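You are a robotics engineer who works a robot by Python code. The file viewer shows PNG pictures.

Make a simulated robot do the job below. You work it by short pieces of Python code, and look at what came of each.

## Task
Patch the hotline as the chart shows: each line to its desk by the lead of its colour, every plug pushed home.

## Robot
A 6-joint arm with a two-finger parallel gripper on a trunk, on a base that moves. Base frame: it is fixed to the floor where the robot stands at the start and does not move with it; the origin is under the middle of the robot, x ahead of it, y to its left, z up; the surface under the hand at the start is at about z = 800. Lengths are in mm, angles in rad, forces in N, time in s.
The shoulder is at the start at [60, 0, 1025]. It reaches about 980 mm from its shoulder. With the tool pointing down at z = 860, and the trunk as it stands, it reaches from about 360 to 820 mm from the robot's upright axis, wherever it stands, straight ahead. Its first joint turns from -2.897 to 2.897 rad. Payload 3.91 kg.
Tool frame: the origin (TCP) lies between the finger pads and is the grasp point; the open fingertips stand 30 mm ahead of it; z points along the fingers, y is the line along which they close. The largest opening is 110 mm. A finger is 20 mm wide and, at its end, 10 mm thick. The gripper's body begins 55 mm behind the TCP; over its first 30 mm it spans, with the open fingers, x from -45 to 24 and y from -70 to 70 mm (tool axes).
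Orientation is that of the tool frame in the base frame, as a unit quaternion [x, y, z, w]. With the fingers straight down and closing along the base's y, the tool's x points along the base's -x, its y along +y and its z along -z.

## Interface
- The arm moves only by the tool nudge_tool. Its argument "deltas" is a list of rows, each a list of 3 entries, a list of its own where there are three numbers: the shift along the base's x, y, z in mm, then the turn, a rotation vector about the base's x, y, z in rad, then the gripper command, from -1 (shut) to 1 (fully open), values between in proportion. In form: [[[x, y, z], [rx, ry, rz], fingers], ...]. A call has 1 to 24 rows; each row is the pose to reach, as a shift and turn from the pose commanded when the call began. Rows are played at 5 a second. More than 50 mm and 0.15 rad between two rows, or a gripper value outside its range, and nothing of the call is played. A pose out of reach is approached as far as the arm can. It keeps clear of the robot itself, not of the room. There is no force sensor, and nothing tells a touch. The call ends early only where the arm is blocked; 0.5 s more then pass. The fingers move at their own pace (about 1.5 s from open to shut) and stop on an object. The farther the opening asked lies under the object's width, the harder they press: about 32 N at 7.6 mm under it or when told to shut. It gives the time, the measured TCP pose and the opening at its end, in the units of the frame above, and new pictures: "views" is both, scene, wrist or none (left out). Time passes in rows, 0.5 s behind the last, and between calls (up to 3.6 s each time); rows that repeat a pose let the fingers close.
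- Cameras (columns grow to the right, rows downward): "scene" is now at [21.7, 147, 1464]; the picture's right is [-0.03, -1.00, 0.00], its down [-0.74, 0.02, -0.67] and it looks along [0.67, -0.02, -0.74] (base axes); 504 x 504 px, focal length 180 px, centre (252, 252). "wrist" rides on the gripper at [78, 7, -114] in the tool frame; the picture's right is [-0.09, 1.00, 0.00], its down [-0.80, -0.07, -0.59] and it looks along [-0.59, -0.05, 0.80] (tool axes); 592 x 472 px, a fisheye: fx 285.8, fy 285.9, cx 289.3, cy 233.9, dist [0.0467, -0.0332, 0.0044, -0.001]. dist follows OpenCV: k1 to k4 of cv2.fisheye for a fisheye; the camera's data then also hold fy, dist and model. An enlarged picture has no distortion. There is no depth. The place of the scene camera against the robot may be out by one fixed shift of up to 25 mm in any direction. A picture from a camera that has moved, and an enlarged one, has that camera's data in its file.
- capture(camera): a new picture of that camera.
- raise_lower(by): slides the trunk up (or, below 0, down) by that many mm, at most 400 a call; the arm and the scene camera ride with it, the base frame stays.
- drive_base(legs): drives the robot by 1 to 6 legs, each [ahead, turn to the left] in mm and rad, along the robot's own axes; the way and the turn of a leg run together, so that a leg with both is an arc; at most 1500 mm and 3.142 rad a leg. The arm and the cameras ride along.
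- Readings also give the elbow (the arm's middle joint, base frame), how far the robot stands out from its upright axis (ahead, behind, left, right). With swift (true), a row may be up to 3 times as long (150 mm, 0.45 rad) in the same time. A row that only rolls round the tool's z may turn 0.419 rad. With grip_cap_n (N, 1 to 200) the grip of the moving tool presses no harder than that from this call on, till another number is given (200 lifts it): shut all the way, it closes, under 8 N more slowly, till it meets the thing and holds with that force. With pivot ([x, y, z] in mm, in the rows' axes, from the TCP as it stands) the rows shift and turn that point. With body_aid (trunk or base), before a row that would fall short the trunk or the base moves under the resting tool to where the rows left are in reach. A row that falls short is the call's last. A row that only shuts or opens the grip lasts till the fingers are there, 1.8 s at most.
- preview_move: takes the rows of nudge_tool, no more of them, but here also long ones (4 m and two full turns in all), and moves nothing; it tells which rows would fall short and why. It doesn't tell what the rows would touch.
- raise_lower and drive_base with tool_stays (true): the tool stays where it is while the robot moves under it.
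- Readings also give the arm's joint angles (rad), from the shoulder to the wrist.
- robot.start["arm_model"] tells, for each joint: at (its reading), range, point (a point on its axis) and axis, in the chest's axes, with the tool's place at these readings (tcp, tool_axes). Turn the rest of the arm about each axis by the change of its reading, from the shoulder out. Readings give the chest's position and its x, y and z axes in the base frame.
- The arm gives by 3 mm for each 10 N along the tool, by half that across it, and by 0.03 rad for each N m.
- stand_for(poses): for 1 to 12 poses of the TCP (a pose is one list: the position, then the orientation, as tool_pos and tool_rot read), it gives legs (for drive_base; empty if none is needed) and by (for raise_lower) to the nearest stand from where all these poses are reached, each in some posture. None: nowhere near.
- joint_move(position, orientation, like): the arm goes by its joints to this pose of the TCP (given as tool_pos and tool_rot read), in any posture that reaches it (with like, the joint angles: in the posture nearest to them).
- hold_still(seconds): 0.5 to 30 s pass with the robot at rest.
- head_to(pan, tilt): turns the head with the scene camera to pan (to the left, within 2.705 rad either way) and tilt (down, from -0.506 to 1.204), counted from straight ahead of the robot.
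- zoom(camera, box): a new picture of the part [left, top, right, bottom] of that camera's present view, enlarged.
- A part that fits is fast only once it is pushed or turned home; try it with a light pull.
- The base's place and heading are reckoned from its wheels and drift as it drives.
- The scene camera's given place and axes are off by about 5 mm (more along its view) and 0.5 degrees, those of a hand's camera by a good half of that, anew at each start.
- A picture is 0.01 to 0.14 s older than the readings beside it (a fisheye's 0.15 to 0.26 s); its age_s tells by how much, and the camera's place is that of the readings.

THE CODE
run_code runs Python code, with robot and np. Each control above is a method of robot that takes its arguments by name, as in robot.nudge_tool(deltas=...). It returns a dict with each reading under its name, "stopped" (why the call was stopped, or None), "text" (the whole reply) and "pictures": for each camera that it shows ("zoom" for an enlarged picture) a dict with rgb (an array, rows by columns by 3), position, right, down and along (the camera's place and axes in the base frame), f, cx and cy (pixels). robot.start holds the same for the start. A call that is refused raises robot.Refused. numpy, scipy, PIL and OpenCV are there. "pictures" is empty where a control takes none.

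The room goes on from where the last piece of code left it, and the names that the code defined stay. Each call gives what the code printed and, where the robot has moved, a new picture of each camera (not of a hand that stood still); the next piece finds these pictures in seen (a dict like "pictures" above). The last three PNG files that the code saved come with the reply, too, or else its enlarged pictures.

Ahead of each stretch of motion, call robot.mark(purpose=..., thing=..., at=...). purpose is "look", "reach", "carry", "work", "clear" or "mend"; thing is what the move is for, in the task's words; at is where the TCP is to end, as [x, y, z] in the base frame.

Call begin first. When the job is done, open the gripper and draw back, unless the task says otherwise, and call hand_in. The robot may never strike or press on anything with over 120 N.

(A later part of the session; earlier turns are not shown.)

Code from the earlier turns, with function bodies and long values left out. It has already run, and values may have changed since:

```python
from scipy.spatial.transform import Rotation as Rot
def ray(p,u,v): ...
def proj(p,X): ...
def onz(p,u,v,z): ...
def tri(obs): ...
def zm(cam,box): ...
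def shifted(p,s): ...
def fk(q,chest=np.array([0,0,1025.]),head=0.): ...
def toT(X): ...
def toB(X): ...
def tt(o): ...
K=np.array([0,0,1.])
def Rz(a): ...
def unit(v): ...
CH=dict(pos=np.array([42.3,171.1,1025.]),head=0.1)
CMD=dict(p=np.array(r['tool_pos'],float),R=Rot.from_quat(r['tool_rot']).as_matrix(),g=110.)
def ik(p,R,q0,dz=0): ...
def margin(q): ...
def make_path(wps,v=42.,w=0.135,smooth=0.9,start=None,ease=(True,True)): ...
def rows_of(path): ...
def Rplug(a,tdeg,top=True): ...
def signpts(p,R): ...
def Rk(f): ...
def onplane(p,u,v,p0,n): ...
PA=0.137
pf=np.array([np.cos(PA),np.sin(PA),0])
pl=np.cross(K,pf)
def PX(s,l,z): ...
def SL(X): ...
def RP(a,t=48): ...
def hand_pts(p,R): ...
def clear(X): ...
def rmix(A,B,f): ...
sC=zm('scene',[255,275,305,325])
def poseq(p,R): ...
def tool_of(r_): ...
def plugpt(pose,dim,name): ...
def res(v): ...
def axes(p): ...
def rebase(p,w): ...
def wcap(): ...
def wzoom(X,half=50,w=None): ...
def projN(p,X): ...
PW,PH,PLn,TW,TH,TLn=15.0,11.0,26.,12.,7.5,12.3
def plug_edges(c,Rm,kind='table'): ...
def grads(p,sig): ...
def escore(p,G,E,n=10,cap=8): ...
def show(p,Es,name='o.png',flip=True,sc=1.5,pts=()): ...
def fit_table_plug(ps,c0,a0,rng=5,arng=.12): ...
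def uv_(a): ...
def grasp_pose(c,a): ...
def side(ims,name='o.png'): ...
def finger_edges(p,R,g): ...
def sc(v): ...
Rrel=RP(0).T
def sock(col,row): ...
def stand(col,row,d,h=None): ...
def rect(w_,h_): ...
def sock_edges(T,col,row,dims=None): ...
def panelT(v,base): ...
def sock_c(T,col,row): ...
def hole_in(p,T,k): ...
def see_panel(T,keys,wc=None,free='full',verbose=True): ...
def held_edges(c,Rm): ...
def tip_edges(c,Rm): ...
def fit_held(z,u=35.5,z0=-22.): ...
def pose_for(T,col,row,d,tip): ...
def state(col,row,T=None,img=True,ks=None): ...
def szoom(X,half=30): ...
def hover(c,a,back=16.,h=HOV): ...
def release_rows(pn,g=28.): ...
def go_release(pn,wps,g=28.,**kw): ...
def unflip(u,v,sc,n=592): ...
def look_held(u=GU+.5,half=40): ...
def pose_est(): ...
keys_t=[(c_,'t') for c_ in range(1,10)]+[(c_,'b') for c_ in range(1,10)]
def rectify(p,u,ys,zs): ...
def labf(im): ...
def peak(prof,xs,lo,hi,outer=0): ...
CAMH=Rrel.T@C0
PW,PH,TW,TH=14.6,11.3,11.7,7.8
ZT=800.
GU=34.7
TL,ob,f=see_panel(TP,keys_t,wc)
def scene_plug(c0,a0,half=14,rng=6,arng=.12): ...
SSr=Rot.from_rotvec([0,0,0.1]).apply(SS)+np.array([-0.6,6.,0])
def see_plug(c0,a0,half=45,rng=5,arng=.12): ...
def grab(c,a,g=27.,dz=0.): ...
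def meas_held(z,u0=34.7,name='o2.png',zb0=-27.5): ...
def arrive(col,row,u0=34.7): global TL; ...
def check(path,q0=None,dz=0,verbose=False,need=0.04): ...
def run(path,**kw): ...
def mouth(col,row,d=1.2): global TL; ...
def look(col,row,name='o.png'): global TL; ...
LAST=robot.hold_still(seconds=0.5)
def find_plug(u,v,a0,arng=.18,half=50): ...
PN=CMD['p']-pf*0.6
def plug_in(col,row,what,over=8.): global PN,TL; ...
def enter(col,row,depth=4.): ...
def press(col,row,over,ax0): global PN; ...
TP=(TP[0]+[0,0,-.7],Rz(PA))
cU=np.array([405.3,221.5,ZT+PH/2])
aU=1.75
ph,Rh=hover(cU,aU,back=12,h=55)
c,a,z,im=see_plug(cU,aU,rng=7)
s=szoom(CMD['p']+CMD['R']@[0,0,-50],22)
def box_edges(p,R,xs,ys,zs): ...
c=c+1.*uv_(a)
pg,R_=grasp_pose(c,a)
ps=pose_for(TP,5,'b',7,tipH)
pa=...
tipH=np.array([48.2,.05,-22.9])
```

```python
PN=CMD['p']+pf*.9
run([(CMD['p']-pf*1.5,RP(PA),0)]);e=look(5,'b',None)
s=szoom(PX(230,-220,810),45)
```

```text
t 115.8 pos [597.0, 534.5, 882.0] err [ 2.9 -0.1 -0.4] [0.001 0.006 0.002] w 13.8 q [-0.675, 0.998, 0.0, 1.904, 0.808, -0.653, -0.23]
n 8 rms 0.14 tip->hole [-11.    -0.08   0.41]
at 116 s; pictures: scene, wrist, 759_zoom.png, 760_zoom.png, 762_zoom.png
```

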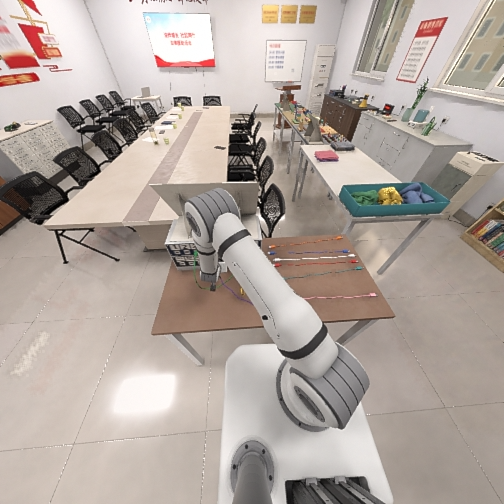

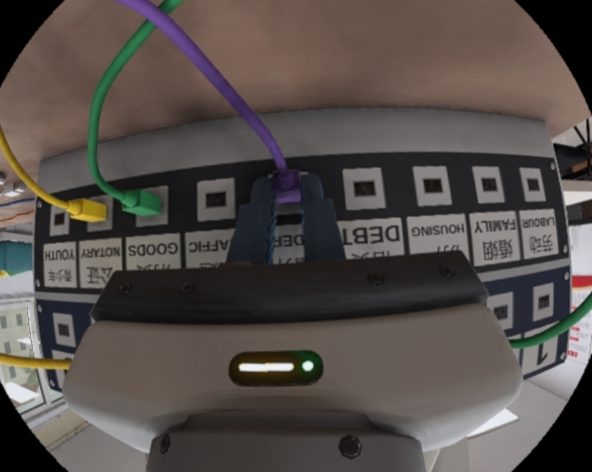

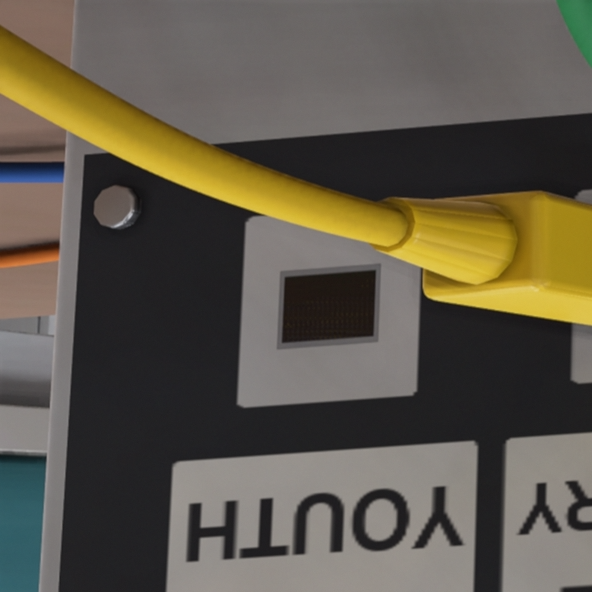

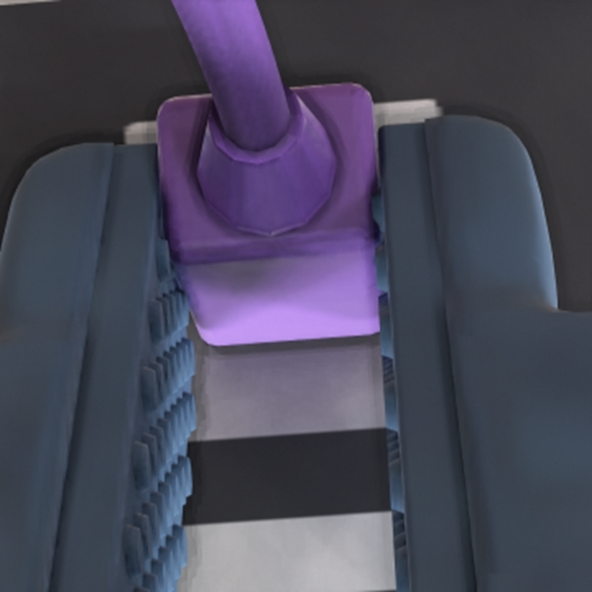

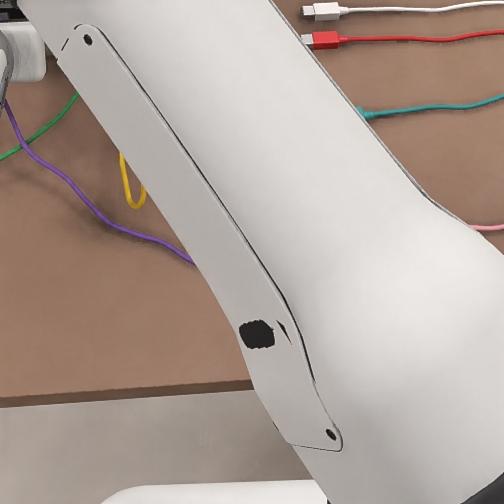

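```python
print([SL(onz(s,u,v,803)).round(0) for u,v in [(105,220),(150,240),(192,260)]])
cE=PX(282,-305,ZT+PH/2);aa=PA-np.pi/2-.25
ph,Rh=hover(cE,aa,back=18,h=66)
pa=go_release(PN,[(PX(150,-10,950),RP(PA-.2),28),(PX(215,-130,955),RP(PA-1.15),28),(ph+[8,10,12],RP(aa+.1),28),(ph,Rh,28,.6)])
check(pa)
robot.mark(purpose='reach',thing='free end of the purple lead',at=[float(v) for v in grasp_pose(cE,aa)[0]])
run(pa);pose_est()
```

```text
[array([187., -92., 803.]), array([ 209., -131.,  803.]), array([ 230., -166.,  803.])]
rows 21 min margin 0.35 (row 17) maxstep 0.15 err 0.0000 min|q6| 0.66 end [-0.51  0.91  0.    2.21  2.31 -0.85 -0.02]
t 120.7 pos [400.6, 246.7, 892.9] err [-0.  -0.8 -0.7] [ 0.003 -0.002 -0.002] w 27.4 q [-0.51, 0.913, 0.0, 2.208, 2.309, -0.846, -0.019]
err tool [-0.  -0.8 -0.7] cam [ 0.3 -3.6  0.9] fk [ 0.3 -0.3 -0.9]
at 121 s; pictures: scene, wrist
```

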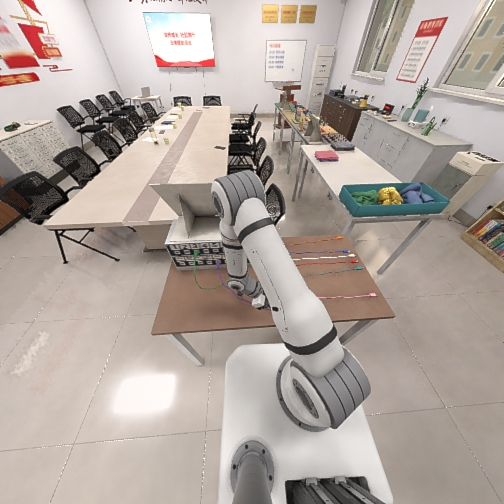

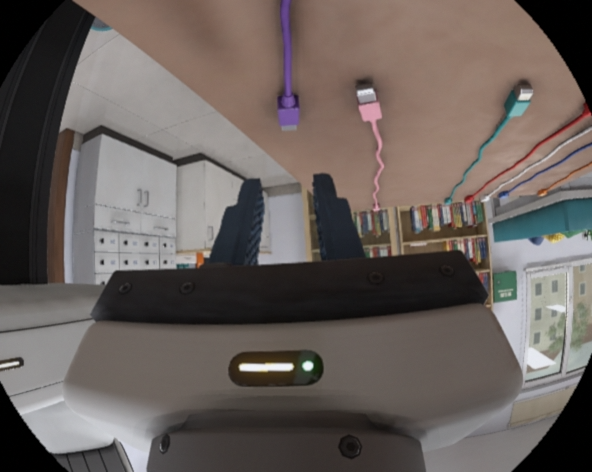

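```python
c,a,z,im=find_plug(289,124,aa+.05,half=45)
```

```text
plug [395.8 185.1 805.6] -1.731 score 2.74 SL [ 282. -315.  806.] vs guess [2.4 0.2 0. ]
at 121 s; pictures: o.png
```

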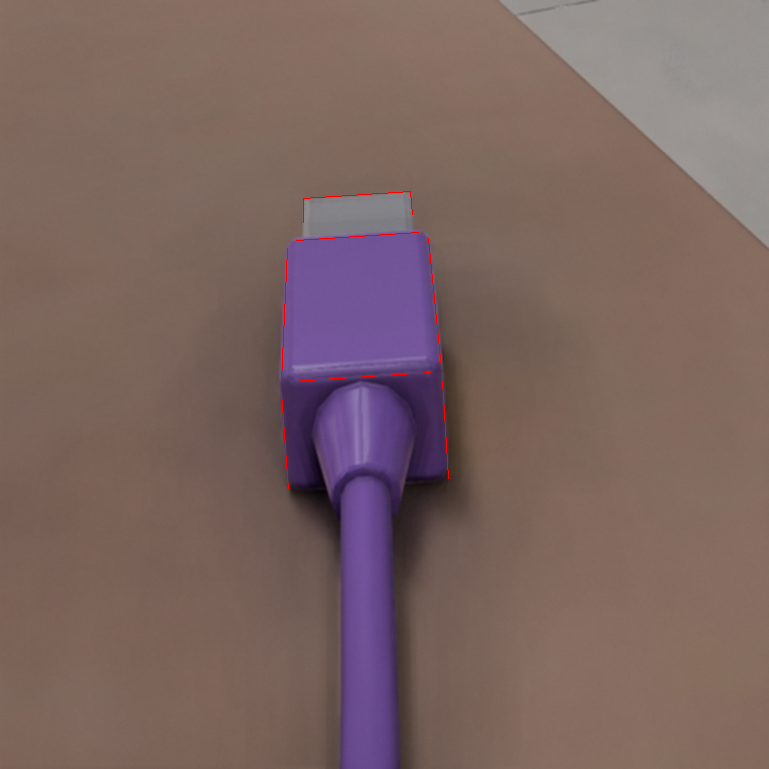

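```python
pg,R_=grasp_pose(c,a)
tipH=np.array([GU+TLn,-.3,-22.4]);ps=pose_for(TP,8,'t',7,tipH)
pa=make_path([(pg+[4,2,55],R_,0,.6),(PX(225,-255,985),RP(PA-1.35),0),(PX(140,-185,1010),RP(PA-.45),0),(ps-pf*30-pl*5+[0,0,8],RP(PA),0),(ps,RP(PA),0,.45)],start=(pg,R_,0))
check([(pg,R_,0)]+pa)
robot.mark(purpose='reach',thing='free end of the purple lead',at=[float(v) for v in pg])
grab(c,a)
robot.mark(purpose='carry',thing='purple lead',at=[float(v) for v in ps])
run(pa);z=arrive(8,'t')
def seat_view(lst,name='o2.png',half=22):
    wc=wcap();ims=[]
    for k in lst:
        zz=wzoom(sock_c(TL,*k)-pf*9,half,wc);ims.append(show(zz,[(plug_edges(sock_c(TL,*k),TL[1])[:5],'red')],None,sc=.8))
    side(ims,name)
seat_view([(5,'b'),(7,'b'),(7,'t')])
```

```text
rows 21 min margin 0.14 (row 13) maxstep 0.18 err 0.0000 min|q6| 0.66 end [-0.41  0.7   0.    2.24  0.46 -0.66 -0.12]
t 122.8 pos [401.8, 218.4, 828.9] err [ 0.4 -0.9  1.3] [0.002 0.001 0.001] w 13.9 q [-0.44, 1.087, 0.0, 2.143, 2.204, -0.78, 0.096]
t 127.4 pos [598.6, 393.8, 972.6] err [-0.2  0.3 -0. ] [-0.003  0.008 -0.002] w 13.9 q [-0.415, 0.703, 0.0, 2.236, 0.48, -0.646, -0.131]
n 9 rms 0.16 hole in hand [ 53.49   0.55 -23.19] rot [ 0.007 -0.002  0.   ]
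held: edges 7.40 -7.28 width 14.68 -> u 37.4; bottom -27.88
at 127 s; pictures: scene, wrist, o.png, o2.png
```

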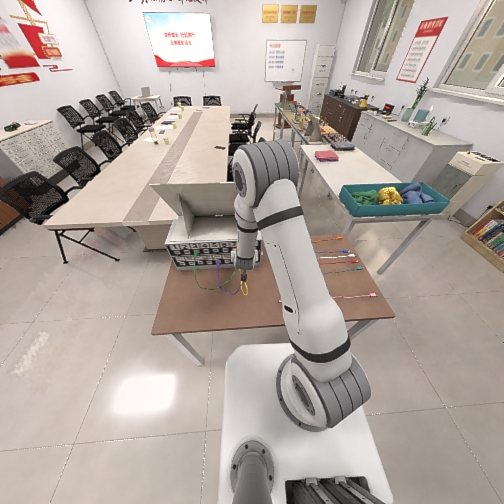

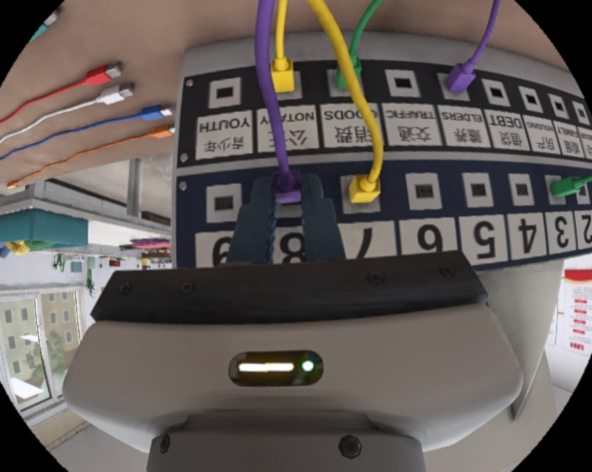

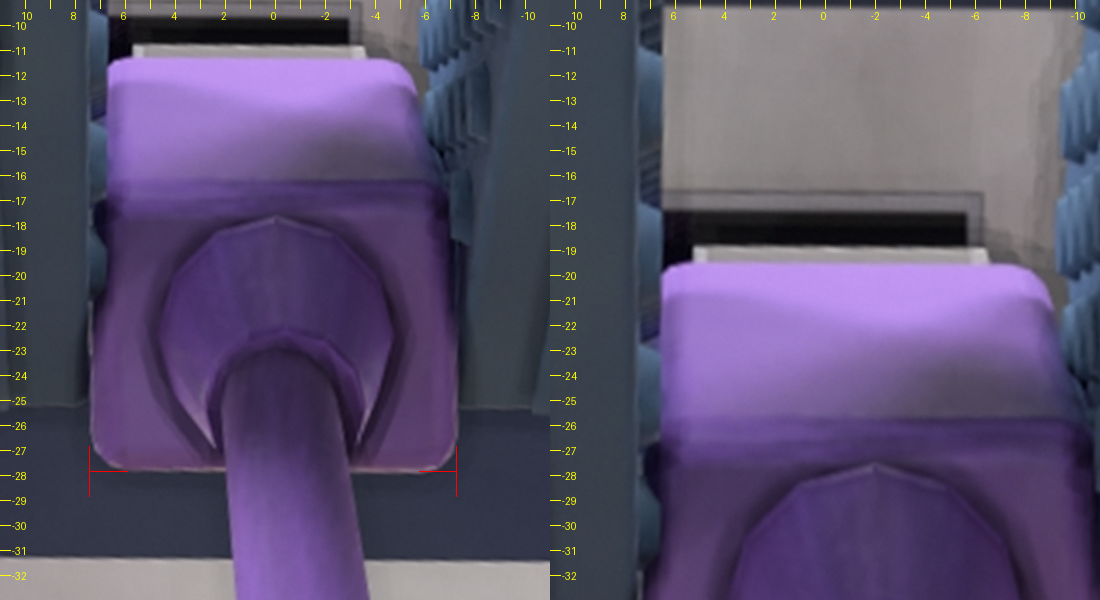

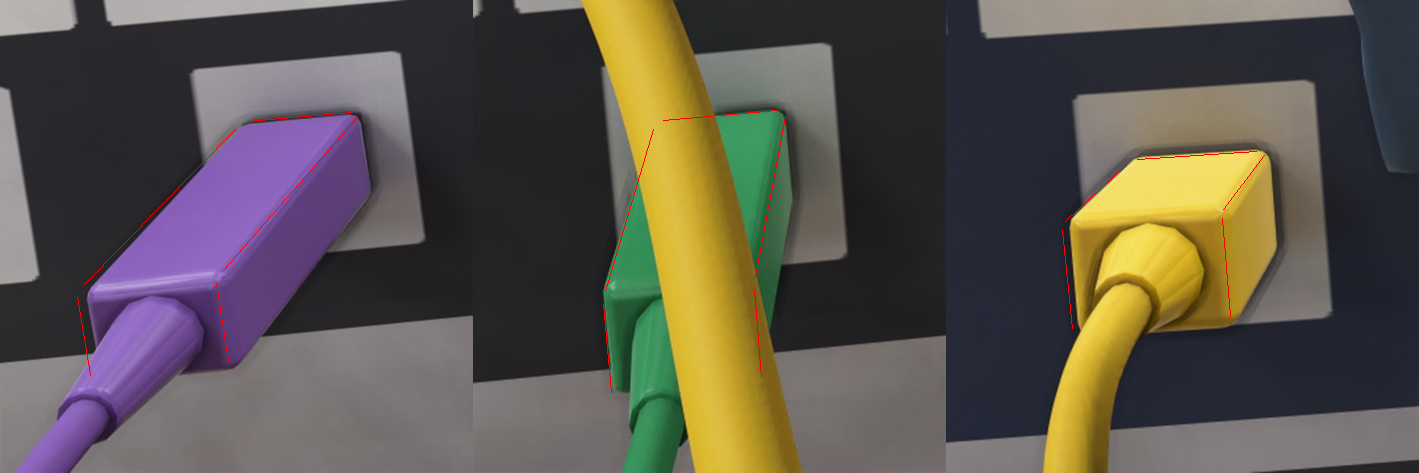

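```python
tipH=np.array([49.5,-.65,-23.2])
e=plug_in(8,'t','purple plug into line 8')
```

```text
t 129.0 pos [606.0, 395.2, 972.3] err [-1.1 -0.6 -0.4] [ 0.003  0.002 -0.002] w 13.9 q [-0.41, 0.712, 0.0, 2.218, 0.468, -0.642, -0.124]
n 9 rms 0.17 tip->hole [-2.89 -0.16  0.09]
t 130.9 pos [615.7, 395.5, 974.1] err [ 2.9 -1.   1.4] [ 0.002 -0.001  0.002] w 13.9 q [-0.401, 0.719, 0.0, 2.196, 0.464, -0.632, -0.134]
n 9 rms 0.16 tip->hole [-12.6    0.07   0.06]
arm pulls by 2.3 mm
at 131 s; pictures: scene, wrist, o.png
```

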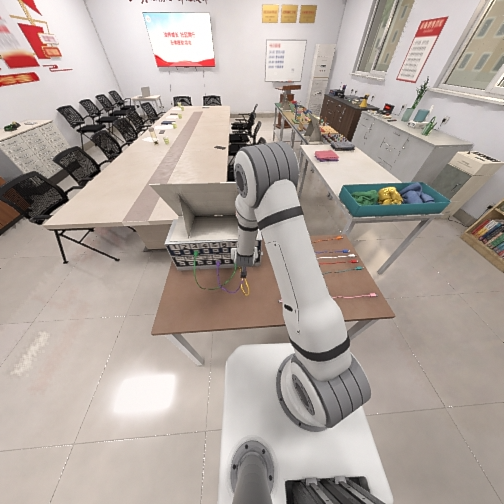

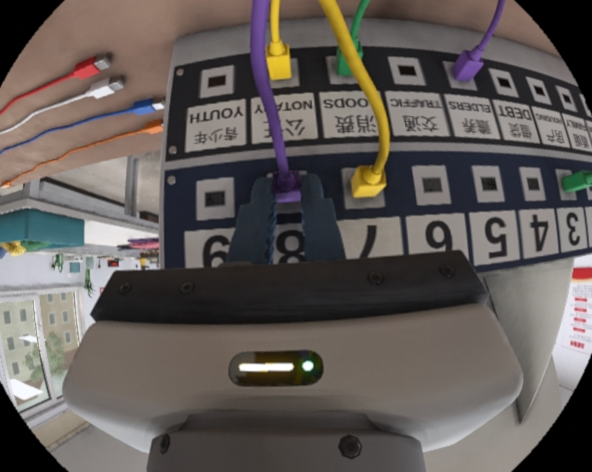

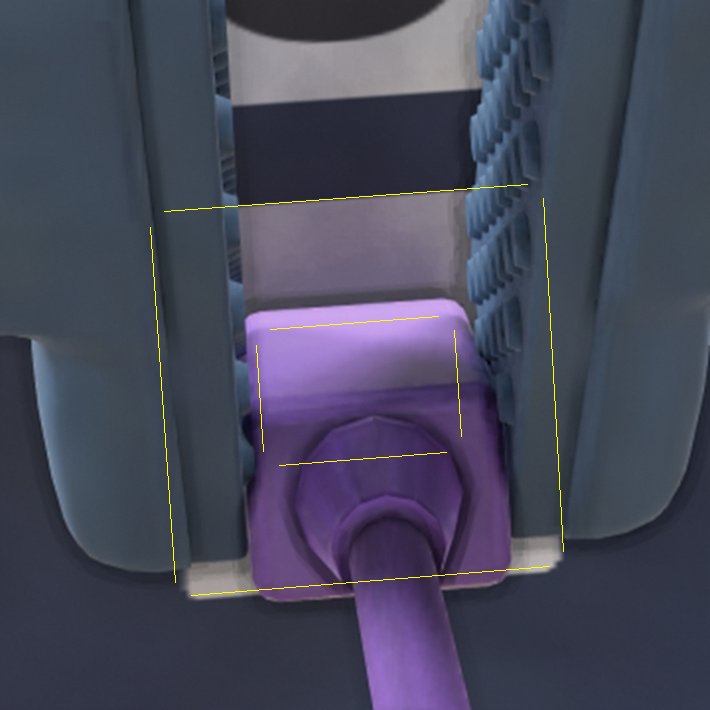

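```python
SC2=dict(sC);SC2['position']=np.array(sC['position'])+SSr
f0=onz(SC2,244,40,ZT+PH);r0=onz(SC2,292,33,ZT+PH);print(f0,r0)
cT=np.array([f0[0],f0[1],ZT+PH/2]);aT=np.arctan2(*(f0-r0)[[1,0]]);print(aT,SL(cT))
ph,Rh=hover(cT,aT,back=12,h=55)
pa=go_release(PN,[(PX(95,-255,990),RP(PA+.6),28),(ph+[-3,10,35],RP(aT-.25),28),(ph,Rh,28,.6)])
check(pa)
robot.mark(purpose='reach',thing='teal lead',at=[float(v) for v in grasp_pose(cT,aT)[0]])
run(pa);pose_est()
c,a,z,im=see_plug(cT,aT,rng=7)
```

```text
[576.035 212.836 811.3  ] [582.181 187.587 811.3  ]
1.809607358547634 [  99.945 -312.24   805.65 ]
rows 20 min margin 0.17 (row 7) maxstep 0.29 err 0.0000 min|q6| 0.63 end [ 0.39  1.06  0.    1.69 -2.33 -1.08  0.38]
t 135.4 pos [587.1, 168.1, 881.0] err [ 0.   0.6 -1.6] [ 0.002  0.001 -0.003] w 27.7 q [0.394, 1.065, 0.0, 1.691, -2.323, -1.073, 0.379]
err tool [ 0.   0.6 -1.6] cam [-0.8 -2.  -1.5] fk [-1.4  0.8 -2.2]
plug [577.9 212.  805.6] 1.798 score 2.57 SL [  98. -313.  806.] vs guess [-1.2 -1.7  0. ]
at 135 s; pictures: scene, wrist, o.png
```

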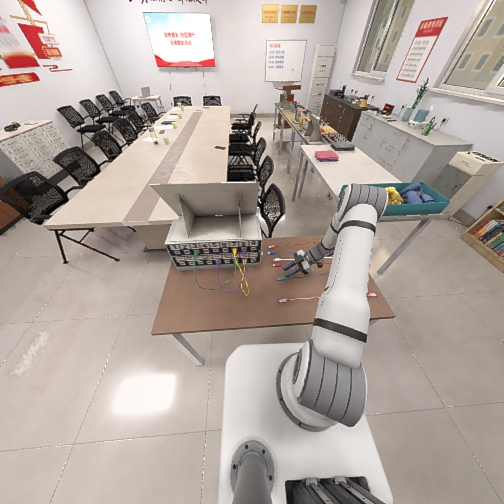

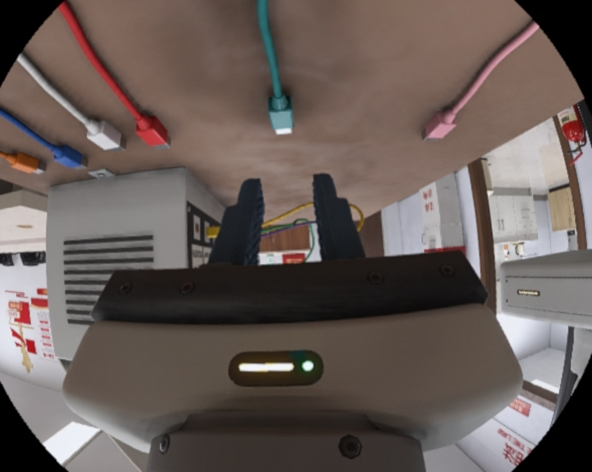

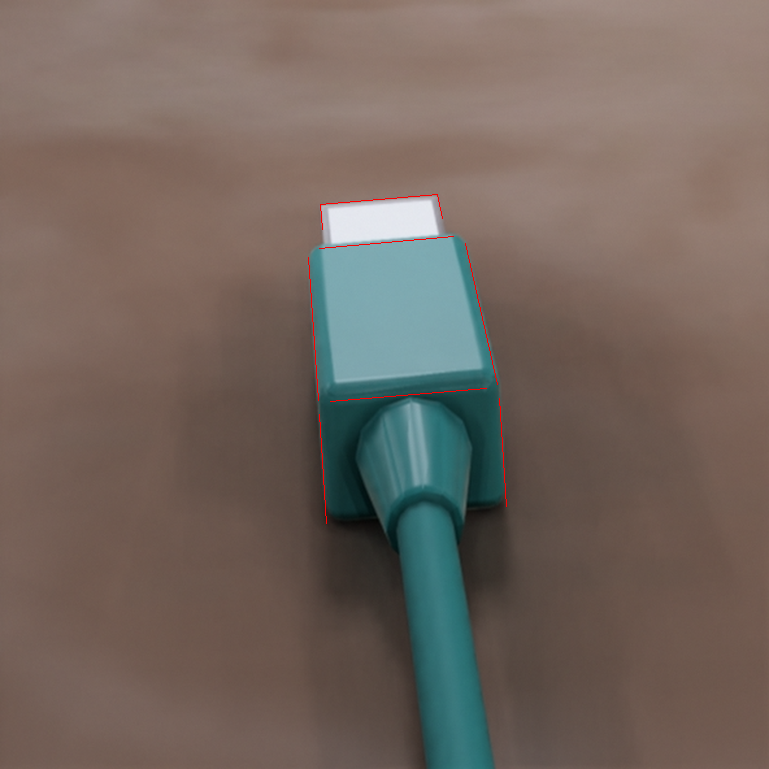

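```python
def pick_carry(c,a,col,row,wps,what,dz=0.,tip=None,pre=None,g=27.):
    global tipH
    pg,R_=grasp_pose(c,a);pg=pg+[0,0,dz]
    tipH=np.array([GU+1+TLn,-.3,-22.7]) if tip is None else tip
    ps=pose_for(TP,col,row,7,tipH)
    pa=make_path(wps(pg,R_,ps),start=(pg,R_,0))
    check([(pg,R_,0)]+pa)
    robot.mark(purpose='reach',thing=what,at=[float(v) for v in pg])
    grab(c,a,g,dz)
    robot.mark(purpose='carry',thing=what,at=[float(v) for v in ps])
    run(pa);return arrive(col,row,35.7)
z=pick_carry(c-1*uv_(a),a,6,'b',lambda pg,R_,ps:[(pg+[-8,5,60],R_,0,.6),(PX(140,-245,995),RP(PA+1.15),0),(PX(140,-110,1015),RP(PA+.45),0),(PX(105,-32,975),RP(PA+.02),0),(ps-pf*16+pl*8+[0,0,25],RP(PA),0,.7),(ps,RP(PA),0,.4)],'teal lead',dz=.8)
```

```text
rows 22 min margin 0.07 (row 11) maxstep 0.30 err 0.0000 min|q6| 0.69 end [-0.62  0.97  0.    2.03  0.66 -0.72 -0.12]
t 137.3 pos [585.6, 176.6, 829.7] err [-0.4 -0.6  1.3] [ 0.001 -0.003 -0.005] w 13.9 q [0.38, 1.176, 0.0, 1.639, -2.274, -1.025, 0.333]
t 141.9 pos [584.6, 485.7, 883.1] err [-0.3 -1.2  0.2] [-0.003  0.006 -0.004] w 13.8 q [-0.618, 0.967, 0.0, 2.035, 0.672, -0.717, -0.122]
n 7 rms 0.13 hole in hand [ 55.93  -0.19 -23.25] rot [ 0.008 -0.006  0.   ]
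held: edges 7.40 -7.24 width 14.64 -> u 38.8; bottom -28.16
at 142 s; pictures: scene, wrist, o.png
```

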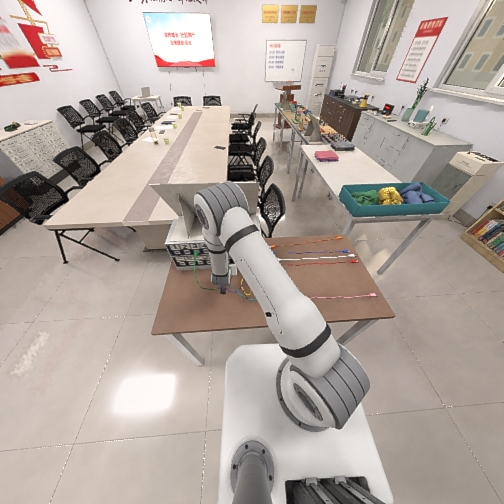

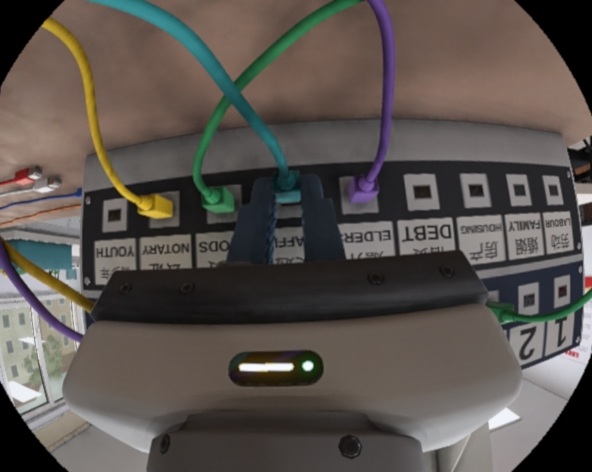

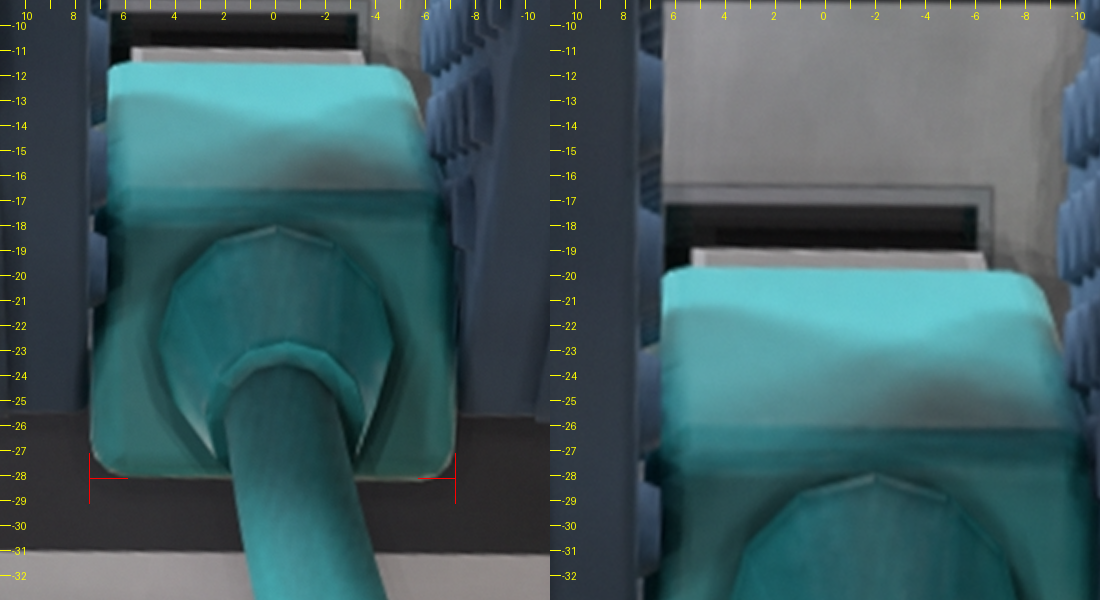

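```python
def set_tip(u,top,yl,yr,plane=35.7+12.3):
    global tipH
    k=(u+TLn-CAMH[0])/(plane-CAMH[0])
    tipH=np.array([u+TLn,CAMH[1]+((yl+yr)/2-CAMH[1])*k+.05,CAMH[2]+(top-CAMH[2])*k-3.8]);print('tipH',tipH)
set_tip(38.6,-19.0,5.35,-6.4)
e=plug_in(6,'b','teal plug into TRAFFIC')
```

```text
tipH [ 50.9    -0.599 -23.41 ]
t 143.4 pos [593.3, 488.0, 882.5] err [-1.  -0.6 -0.6] [-0.005  0.006 -0.003] w 13.8 q [-0.606, 0.97, 0.0, 2.009, 0.674, -0.698, -0.141]
n 7 rms 0.16 tip->hole [-3.59  0.    0.  ]
t 145.3 pos [602.0, 488.2, 881.3] err [ 1.9 -1.2 -1.8] [ 0.     0.004 -0.005] w 13.8 q [-0.597, 0.977, 0.0, 1.99, 0.674, -0.691, -0.148]
n 7 rms 0.14 tip->hole [-12.35   0.14  -0.08]
arm pulls by 2.0 mm
at 145 s; pictures: scene, wrist, o.png
```

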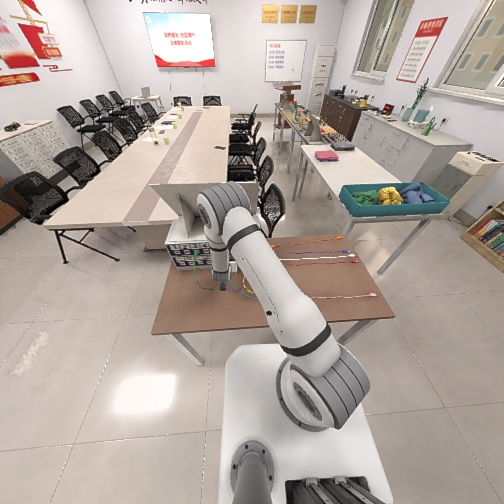

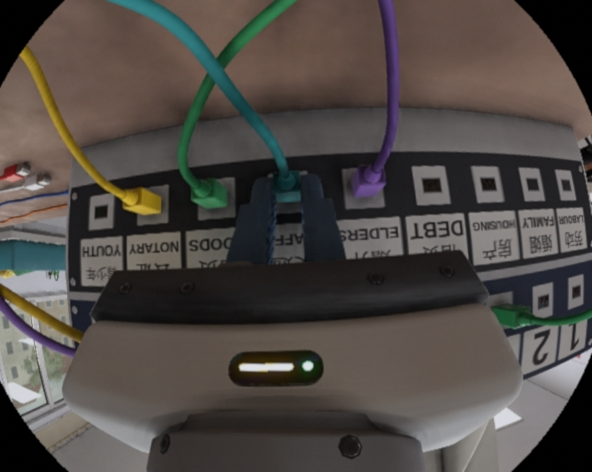

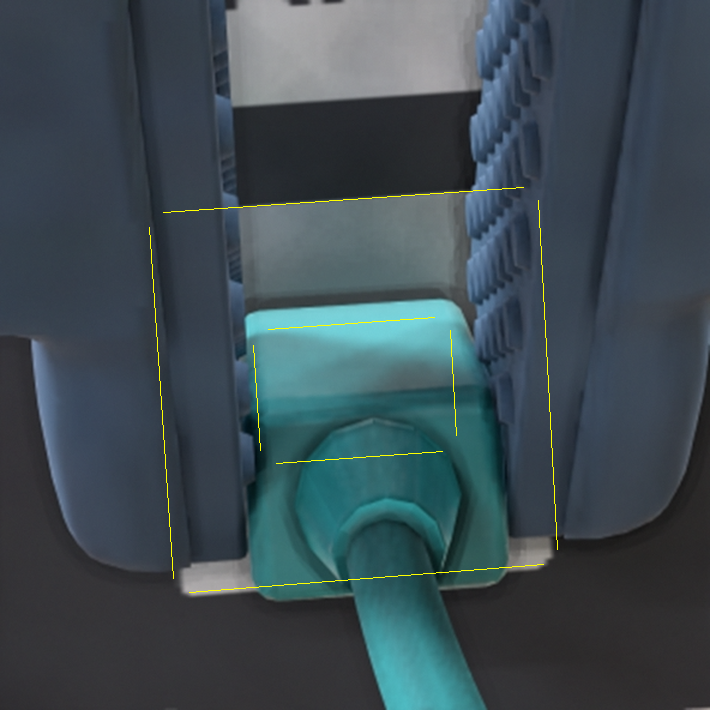

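```python
cE=PX(125,-380,ZT+PH/2);aa=PA-np.pi/2+.05
ph,Rh=hover(cE,aa,back=15,h=70)
pa=go_release(PN,[(PX(105,-42,975),RP(PA),28),(PX(135,-140,1020),RP(PA-.6),28),(PX(135,-290,985),RP(aa+.2),28),(ph,Rh,28,.7)])
check(pa)
robot.mark(purpose='reach',thing='free end of the teal lead',at=[float(v) for v in grasp_pose(cE,aa)[0]])
run(pa);pose_est()
s=szoom(PX(120,-120,850),45)
```

```text
rows 21 min margin 0.28 (row 9) maxstep 0.16 err 0.0000 min|q6| 0.69 end [-0.27  0.94  0.    2.02  1.91 -0.89 -0.24]
t 150.0 pos [552.7, 191.4, 895.1] err [ 1.5  0.3 -2.5] [0.    0.003 0.001] w 27.7 q [-0.271, 0.944, 0.0, 2.009, 1.915, -0.888, -0.244]
err tool [ 1.5  0.3 -2.5] cam [-0.2 -2.2 -1.6] fk [ 1.   0.4 -1.8]
at 150 s; pictures: scene, wrist, 905_zoom.png
```

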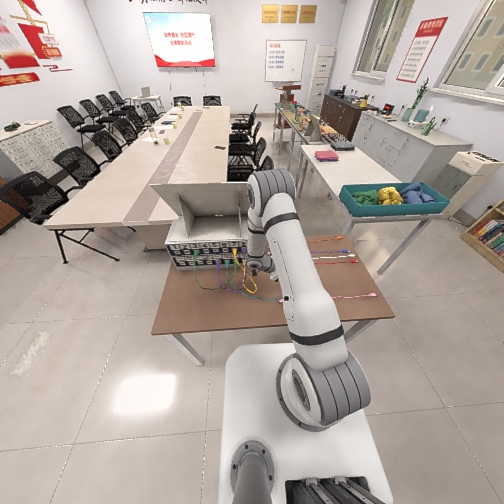

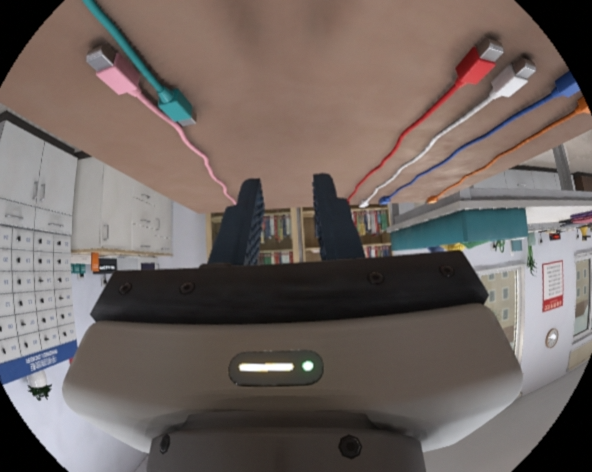

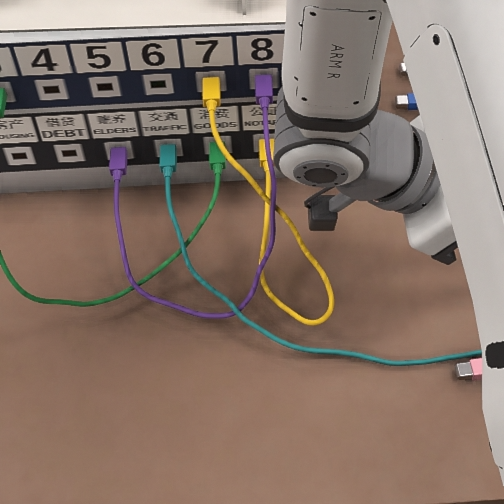

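```python
wc=wcap();f0=onz(wc[1],183,114,ZT+PH);r0=onz(wc[1],168,98,ZT+PH);a0=np.arctan2(*(f0-r0)[[1,0]]);print(f0,r0,a0)
c,a,z,im=find_plug(184,114,aa+.1,.24,half=45)
```

```text
[488.168 146.772 811.3  ] [482.929 168.977 811.3  ] -1.33911324839168
plug [484.2 146.7 805.6] -1.325 score 1.78 SL [ 200. -365.  806.] vs guess [-1.2 -4.5  0. ]
at 150 s; pictures: o.png
```

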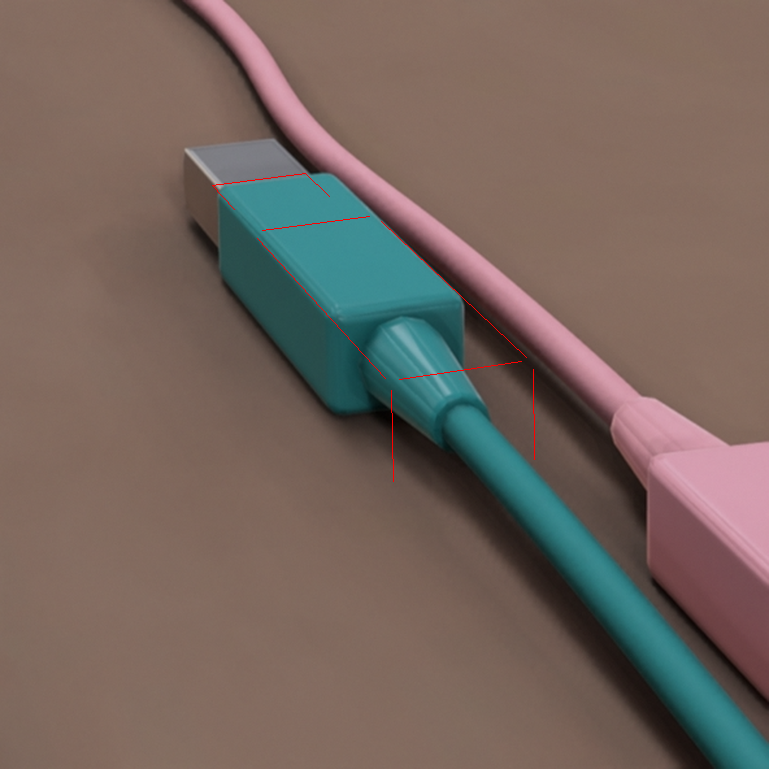

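```python
def zerr():
    w=robot.capture(camera='wrist')['pictures']['wrist']
    return np.mean([LAST['tool_pos'][2]-CMD['p'][2],(w['position']-CMD['R']@[78.3,7,-114.3])[2]-CMD['p'][2],fk(LAST['joint angles'],CH['pos'],CH['head'])[0][2]-CMD['p'][2]])
def refit(z,front,rear,sc=1.3):
    zz=dict(z);zz['position']=z['position']+[0,0,zerr()]
    f0=onz(zz,*unflip(*front,sc),ZT+PH);r0=onz(zz,*unflip(*rear,sc),ZT+PH);a0=np.arctan2(*(f0-r0)[[1,0]]);print('len',np.linalg.norm(f0-r0))
    c,a,s_=fit_table_plug([zz],f0,a0,1.6,.06);print(c,a,s_,SL(c));show(zz,[(plug_edges(c,Rz(a)),'red')],sc=sc);return c,a,zz
c,a,zz=refit(z,(275,180),(398,303))
for u,v in [(300,130),(370,185),(450,245),(530,315),(620,395)]:
    X=onz(zz,*unflip(u,v,1.3),ZT+3);print((Rz(a).T@(X-c)).round(1))
```

```text
len 23.662750929808617
[487.027 141.339 805.65 ] -1.3515945002286884 2.5888948250061303 [ 197.883 -370.912  805.65 ]
[ 23.9 -15.6  -2.6]
[  9.9 -17.1  -2.6]
[ -3.5 -18.9  -2.6]
[-16.8 -19.5  -2.6]
[-29.8 -19.8  -2.6]
at 150 s; pictures: o.png
```

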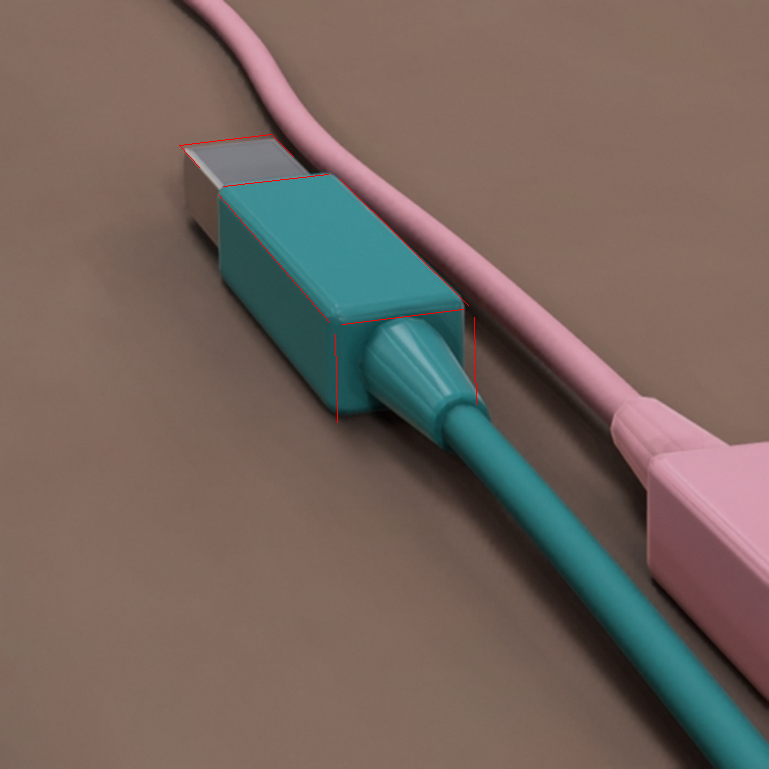

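```python
los=c-z['position'];los[2]=0;c=c+unit(los)*5.5;a=a+.02
ph,Rh=hover(c,a,back=6,h=42)
pa=make_path([(ph+[4,1,5],Rh,24,.8),(ph,Rh,24,.25)]);check(pa)
run(pa);pose_est()
c,a,z,im=see_plug(c,a,rng=4)
```

```text
rows 5 min margin 0.34 (row 4) maxstep 0.10 err 0.0000 min|q6| 0.83 end [-0.31  0.98  0.    2.23  1.69 -0.83  0.08]
t 151.4 pos [477.1, 175.7, 869.1] err [ 1.1  0.2 -0.5] [-0.002  0.001 -0.001] w 24.3 q [-0.309, 0.977, 0.0, 2.224, 1.689, -0.829, 0.079]
err tool [ 1.1  0.2 -0.5] cam [ 0.2 -1.6  0.1] fk [ 0.4  0.2 -0.7]
plug [485.  137.5 805.6] -1.341 score 2.42 SL [ 200. -374.  806.] vs guess [-1.6 -0.3  0. ]
at 151 s; pictures: scene, wrist, o.png
```

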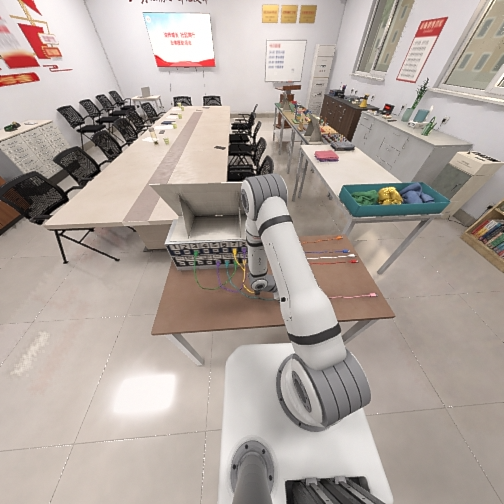

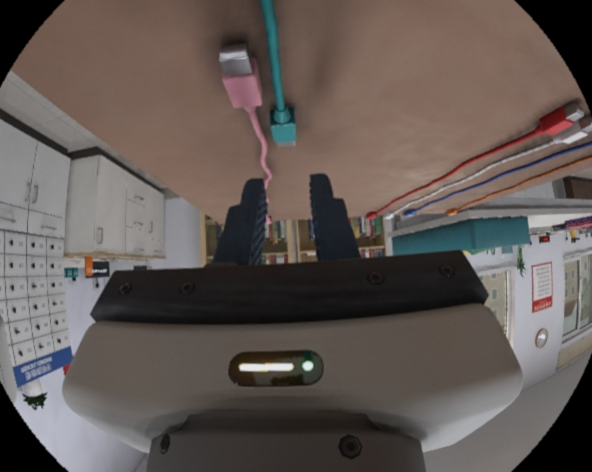

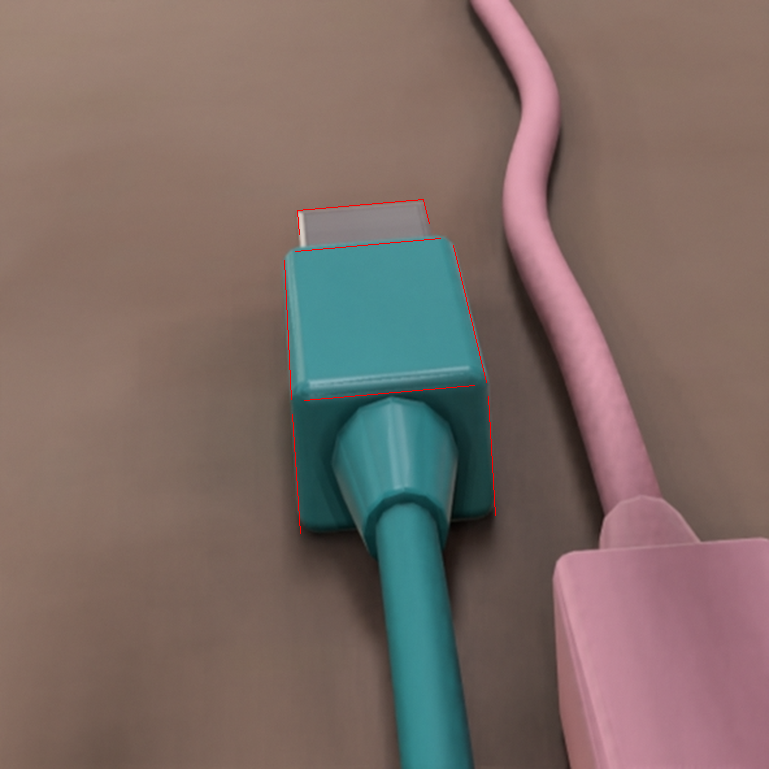

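```python
def grab_aside(c,a,sgn=1,shift=8.5):
    pg,R=grasp_pose(c,a);vv=np.cross(K,uv_(a))*sgn
    pa=make_path([(pg+2.2*vv+[0,0,24],R,22,.5),(pg+2.2*vv+[0,0,10],R,22,.25)],smooth=.6)
    pa+=[(pg+5*vv+[0,0,8],R,22),(pg+(shift-1.2)*vv+[0,0,6.5],R,22),(pg+shift*vv+[0,0,3],R,22),(pg+shift*vv,R,22),(pg+shift*vv,R,0)]
    run(pa);assert 13.0<LAST['gripper_width']<14.8,'odd grip'
    return pg+shift*vv
c=c+1.8*uv_(a)
robot.mark(purpose='reach',thing='free end of the teal lead',at=[float(v) for v in grasp_pose(c,a)[0]])
pg=grab_aside(c,a);R_=CMD['R'].copy()
z=wzoom(CMD['p']+CMD['R']@Rrel@[35.7,0,-21],30);meas_held(z,35.7,'o.png')
```

```text
t 153.8 pos [484.4, 170.6, 831.0] err [-1.4 -0.9  3.4] [-0.013  0.008 -0.004] w 13.6 q [-0.291, 1.089, 0.0, 2.138, 1.672, -0.836, 0.099]
held: edges 7.52 -7.64 width 15.16 -> u 33.7; bottom -26.76
at 154 s; pictures: scene, wrist, o.png
```

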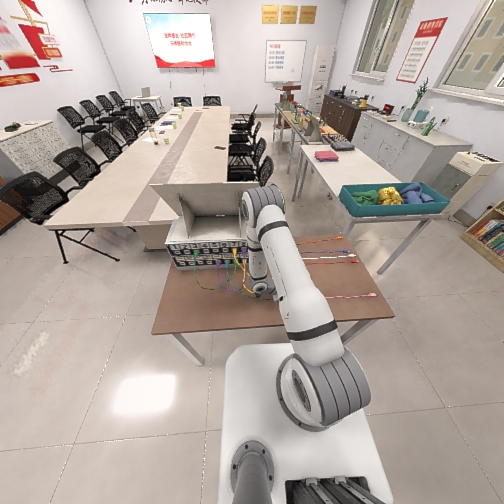

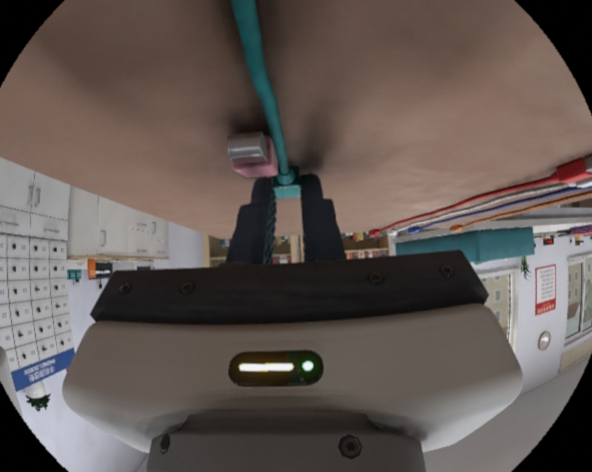

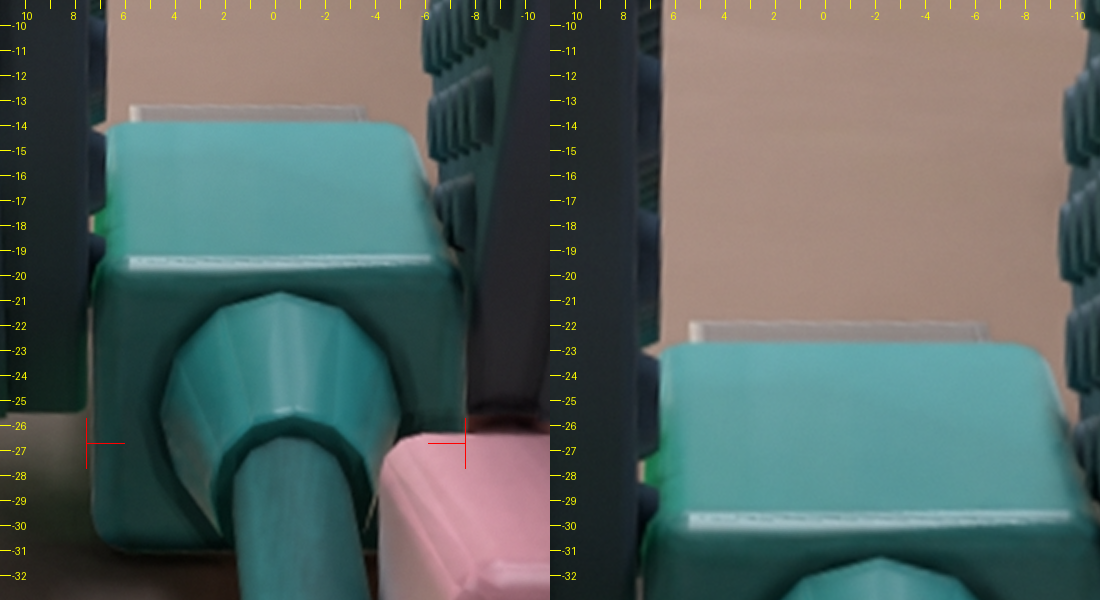

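```python
set_tip(35.0,-21.9,5.4,-6.5);ps=pose_for(TP,9,'t',7,tipH)
pa=make_path([(pg+[3,2,55],R_,0,.6),(PX(175,-300,985),RP(PA-1.1),0),(PX(125,-220,1005),RP(PA-.35),0),(ps-pf*28-pl*5+[0,0,6],RP(PA),0),(ps,RP(PA),0,.45)])
check(pa)
robot.mark(purpose='carry',thing='teal lead',at=[float(v) for v in ps])
run(pa)
def arrive(col,row,u0=35.7,zb0=-28.):
    global TL
    wc=wcap();T_,ob,f=see_panel(TP,keys_t,wc,verbose=False)
    if len(ob)>=3: TL=T_
    else: print('FEW HOLES')
    print('n',len(ob),'rms',np.sqrt(np.mean(f.fun[:-6]**2)).round(2),'hole in hand',(Rrel.T@CMD['R'].T@(sock_c(TL,col,row)-CMD['p'])).round(2),'rot',Rot.from_matrix(Rz(PA).T@TL[1]).as_rotvec().round(3))
    z=wzoom(CMD['p']+CMD['R']@Rrel@[u0,0,-21],30,wc);meas_held(z,u0,'o.png',zb0);return z
z=arrive(9,'t',35.7,-31)
```

```text
tipH [ 47.3    -0.47  -25.542]
rows 17 min margin 0.11 (row 10) maxstep 0.18 err 0.0000 min|q6| 0.68 end [-0.3   0.68  0.    2.29  0.31 -0.68 -0.07]
t 157.7 pos [605.2, 346.1, 975.4] err [ 0.3 -0.8 -0.4] [-0.004  0.002 -0.005] w 13.6 q [-0.302, 0.684, 0.0, 2.285, 0.328, -0.668, -0.079]
n 5 rms 0.08 hole in hand [ 53.18  -0.74 -25.34] rot [ 0.006 -0.    -0.001]
held: edges 7.40 -7.64 width 15.04 -> u 34.8; bottom -31.12
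at 158 s; pictures: scene, wrist, o.png
```

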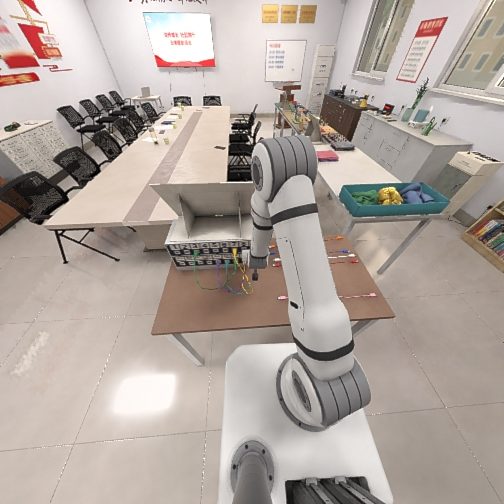

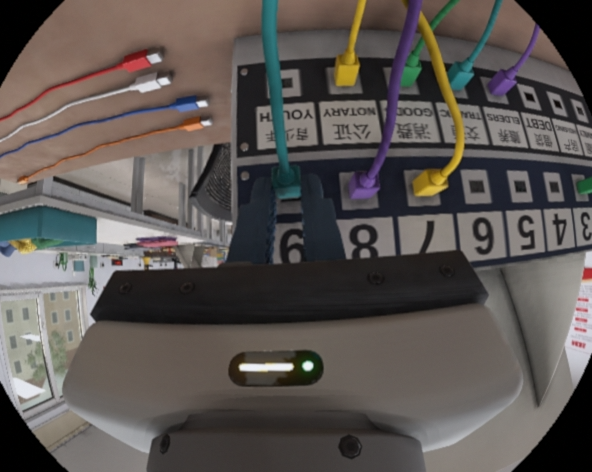

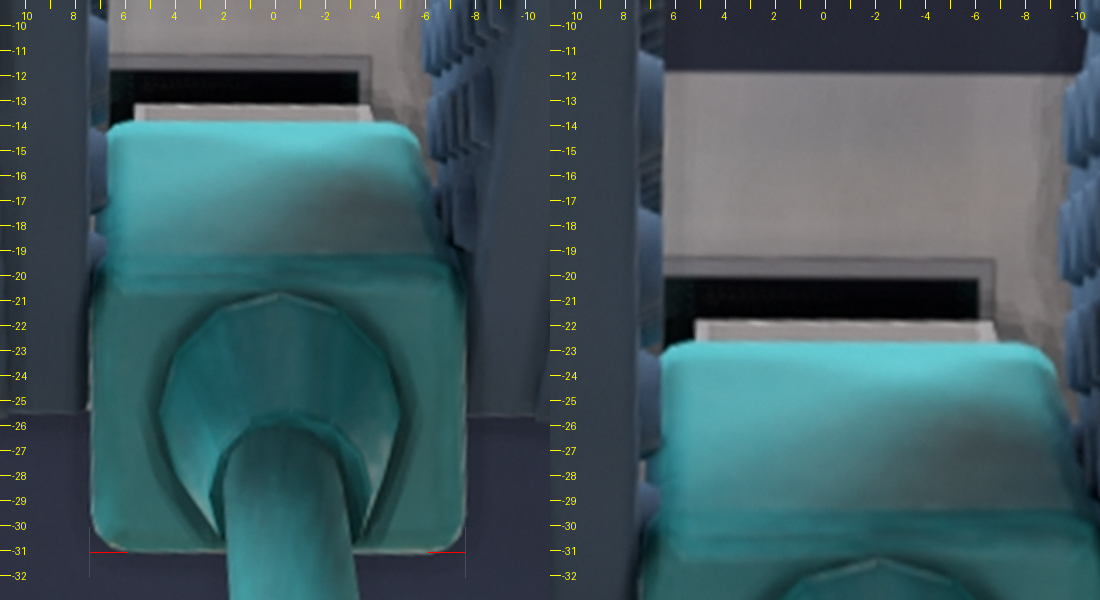

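```python
set_tip(34.8,-21.85,5.2,-6.8)
e=plug_in(9,'t','teal plug into line 9')
```

```text
tipH [ 47.1    -0.71  -25.447]
t 159.0 pos [613.8, 347.6, 975.7] err [-1.6 -0.7 -0.2] [-0.003  0.008 -0.002] w 13.6 q [-0.295, 0.691, 0.0, 2.257, 0.326, -0.644, -0.087]
n 5 rms 0.11 tip->hole [-2.19 -0.   -0.02]
t 160.9 pos [624.1, 349.1, 974.6] err [ 2.9  0.  -1.3] [-0.002  0.004 -0.004] w 13.5 q [-0.29, 0.7, 0.0, 2.232, 0.33, -0.634, -0.094]
n 5 rms 0.05 tip->hole [-14.16  -0.42   0.06]
arm pulls by 3.9 mm
at 161 s; pictures: scene, wrist, o.png
```

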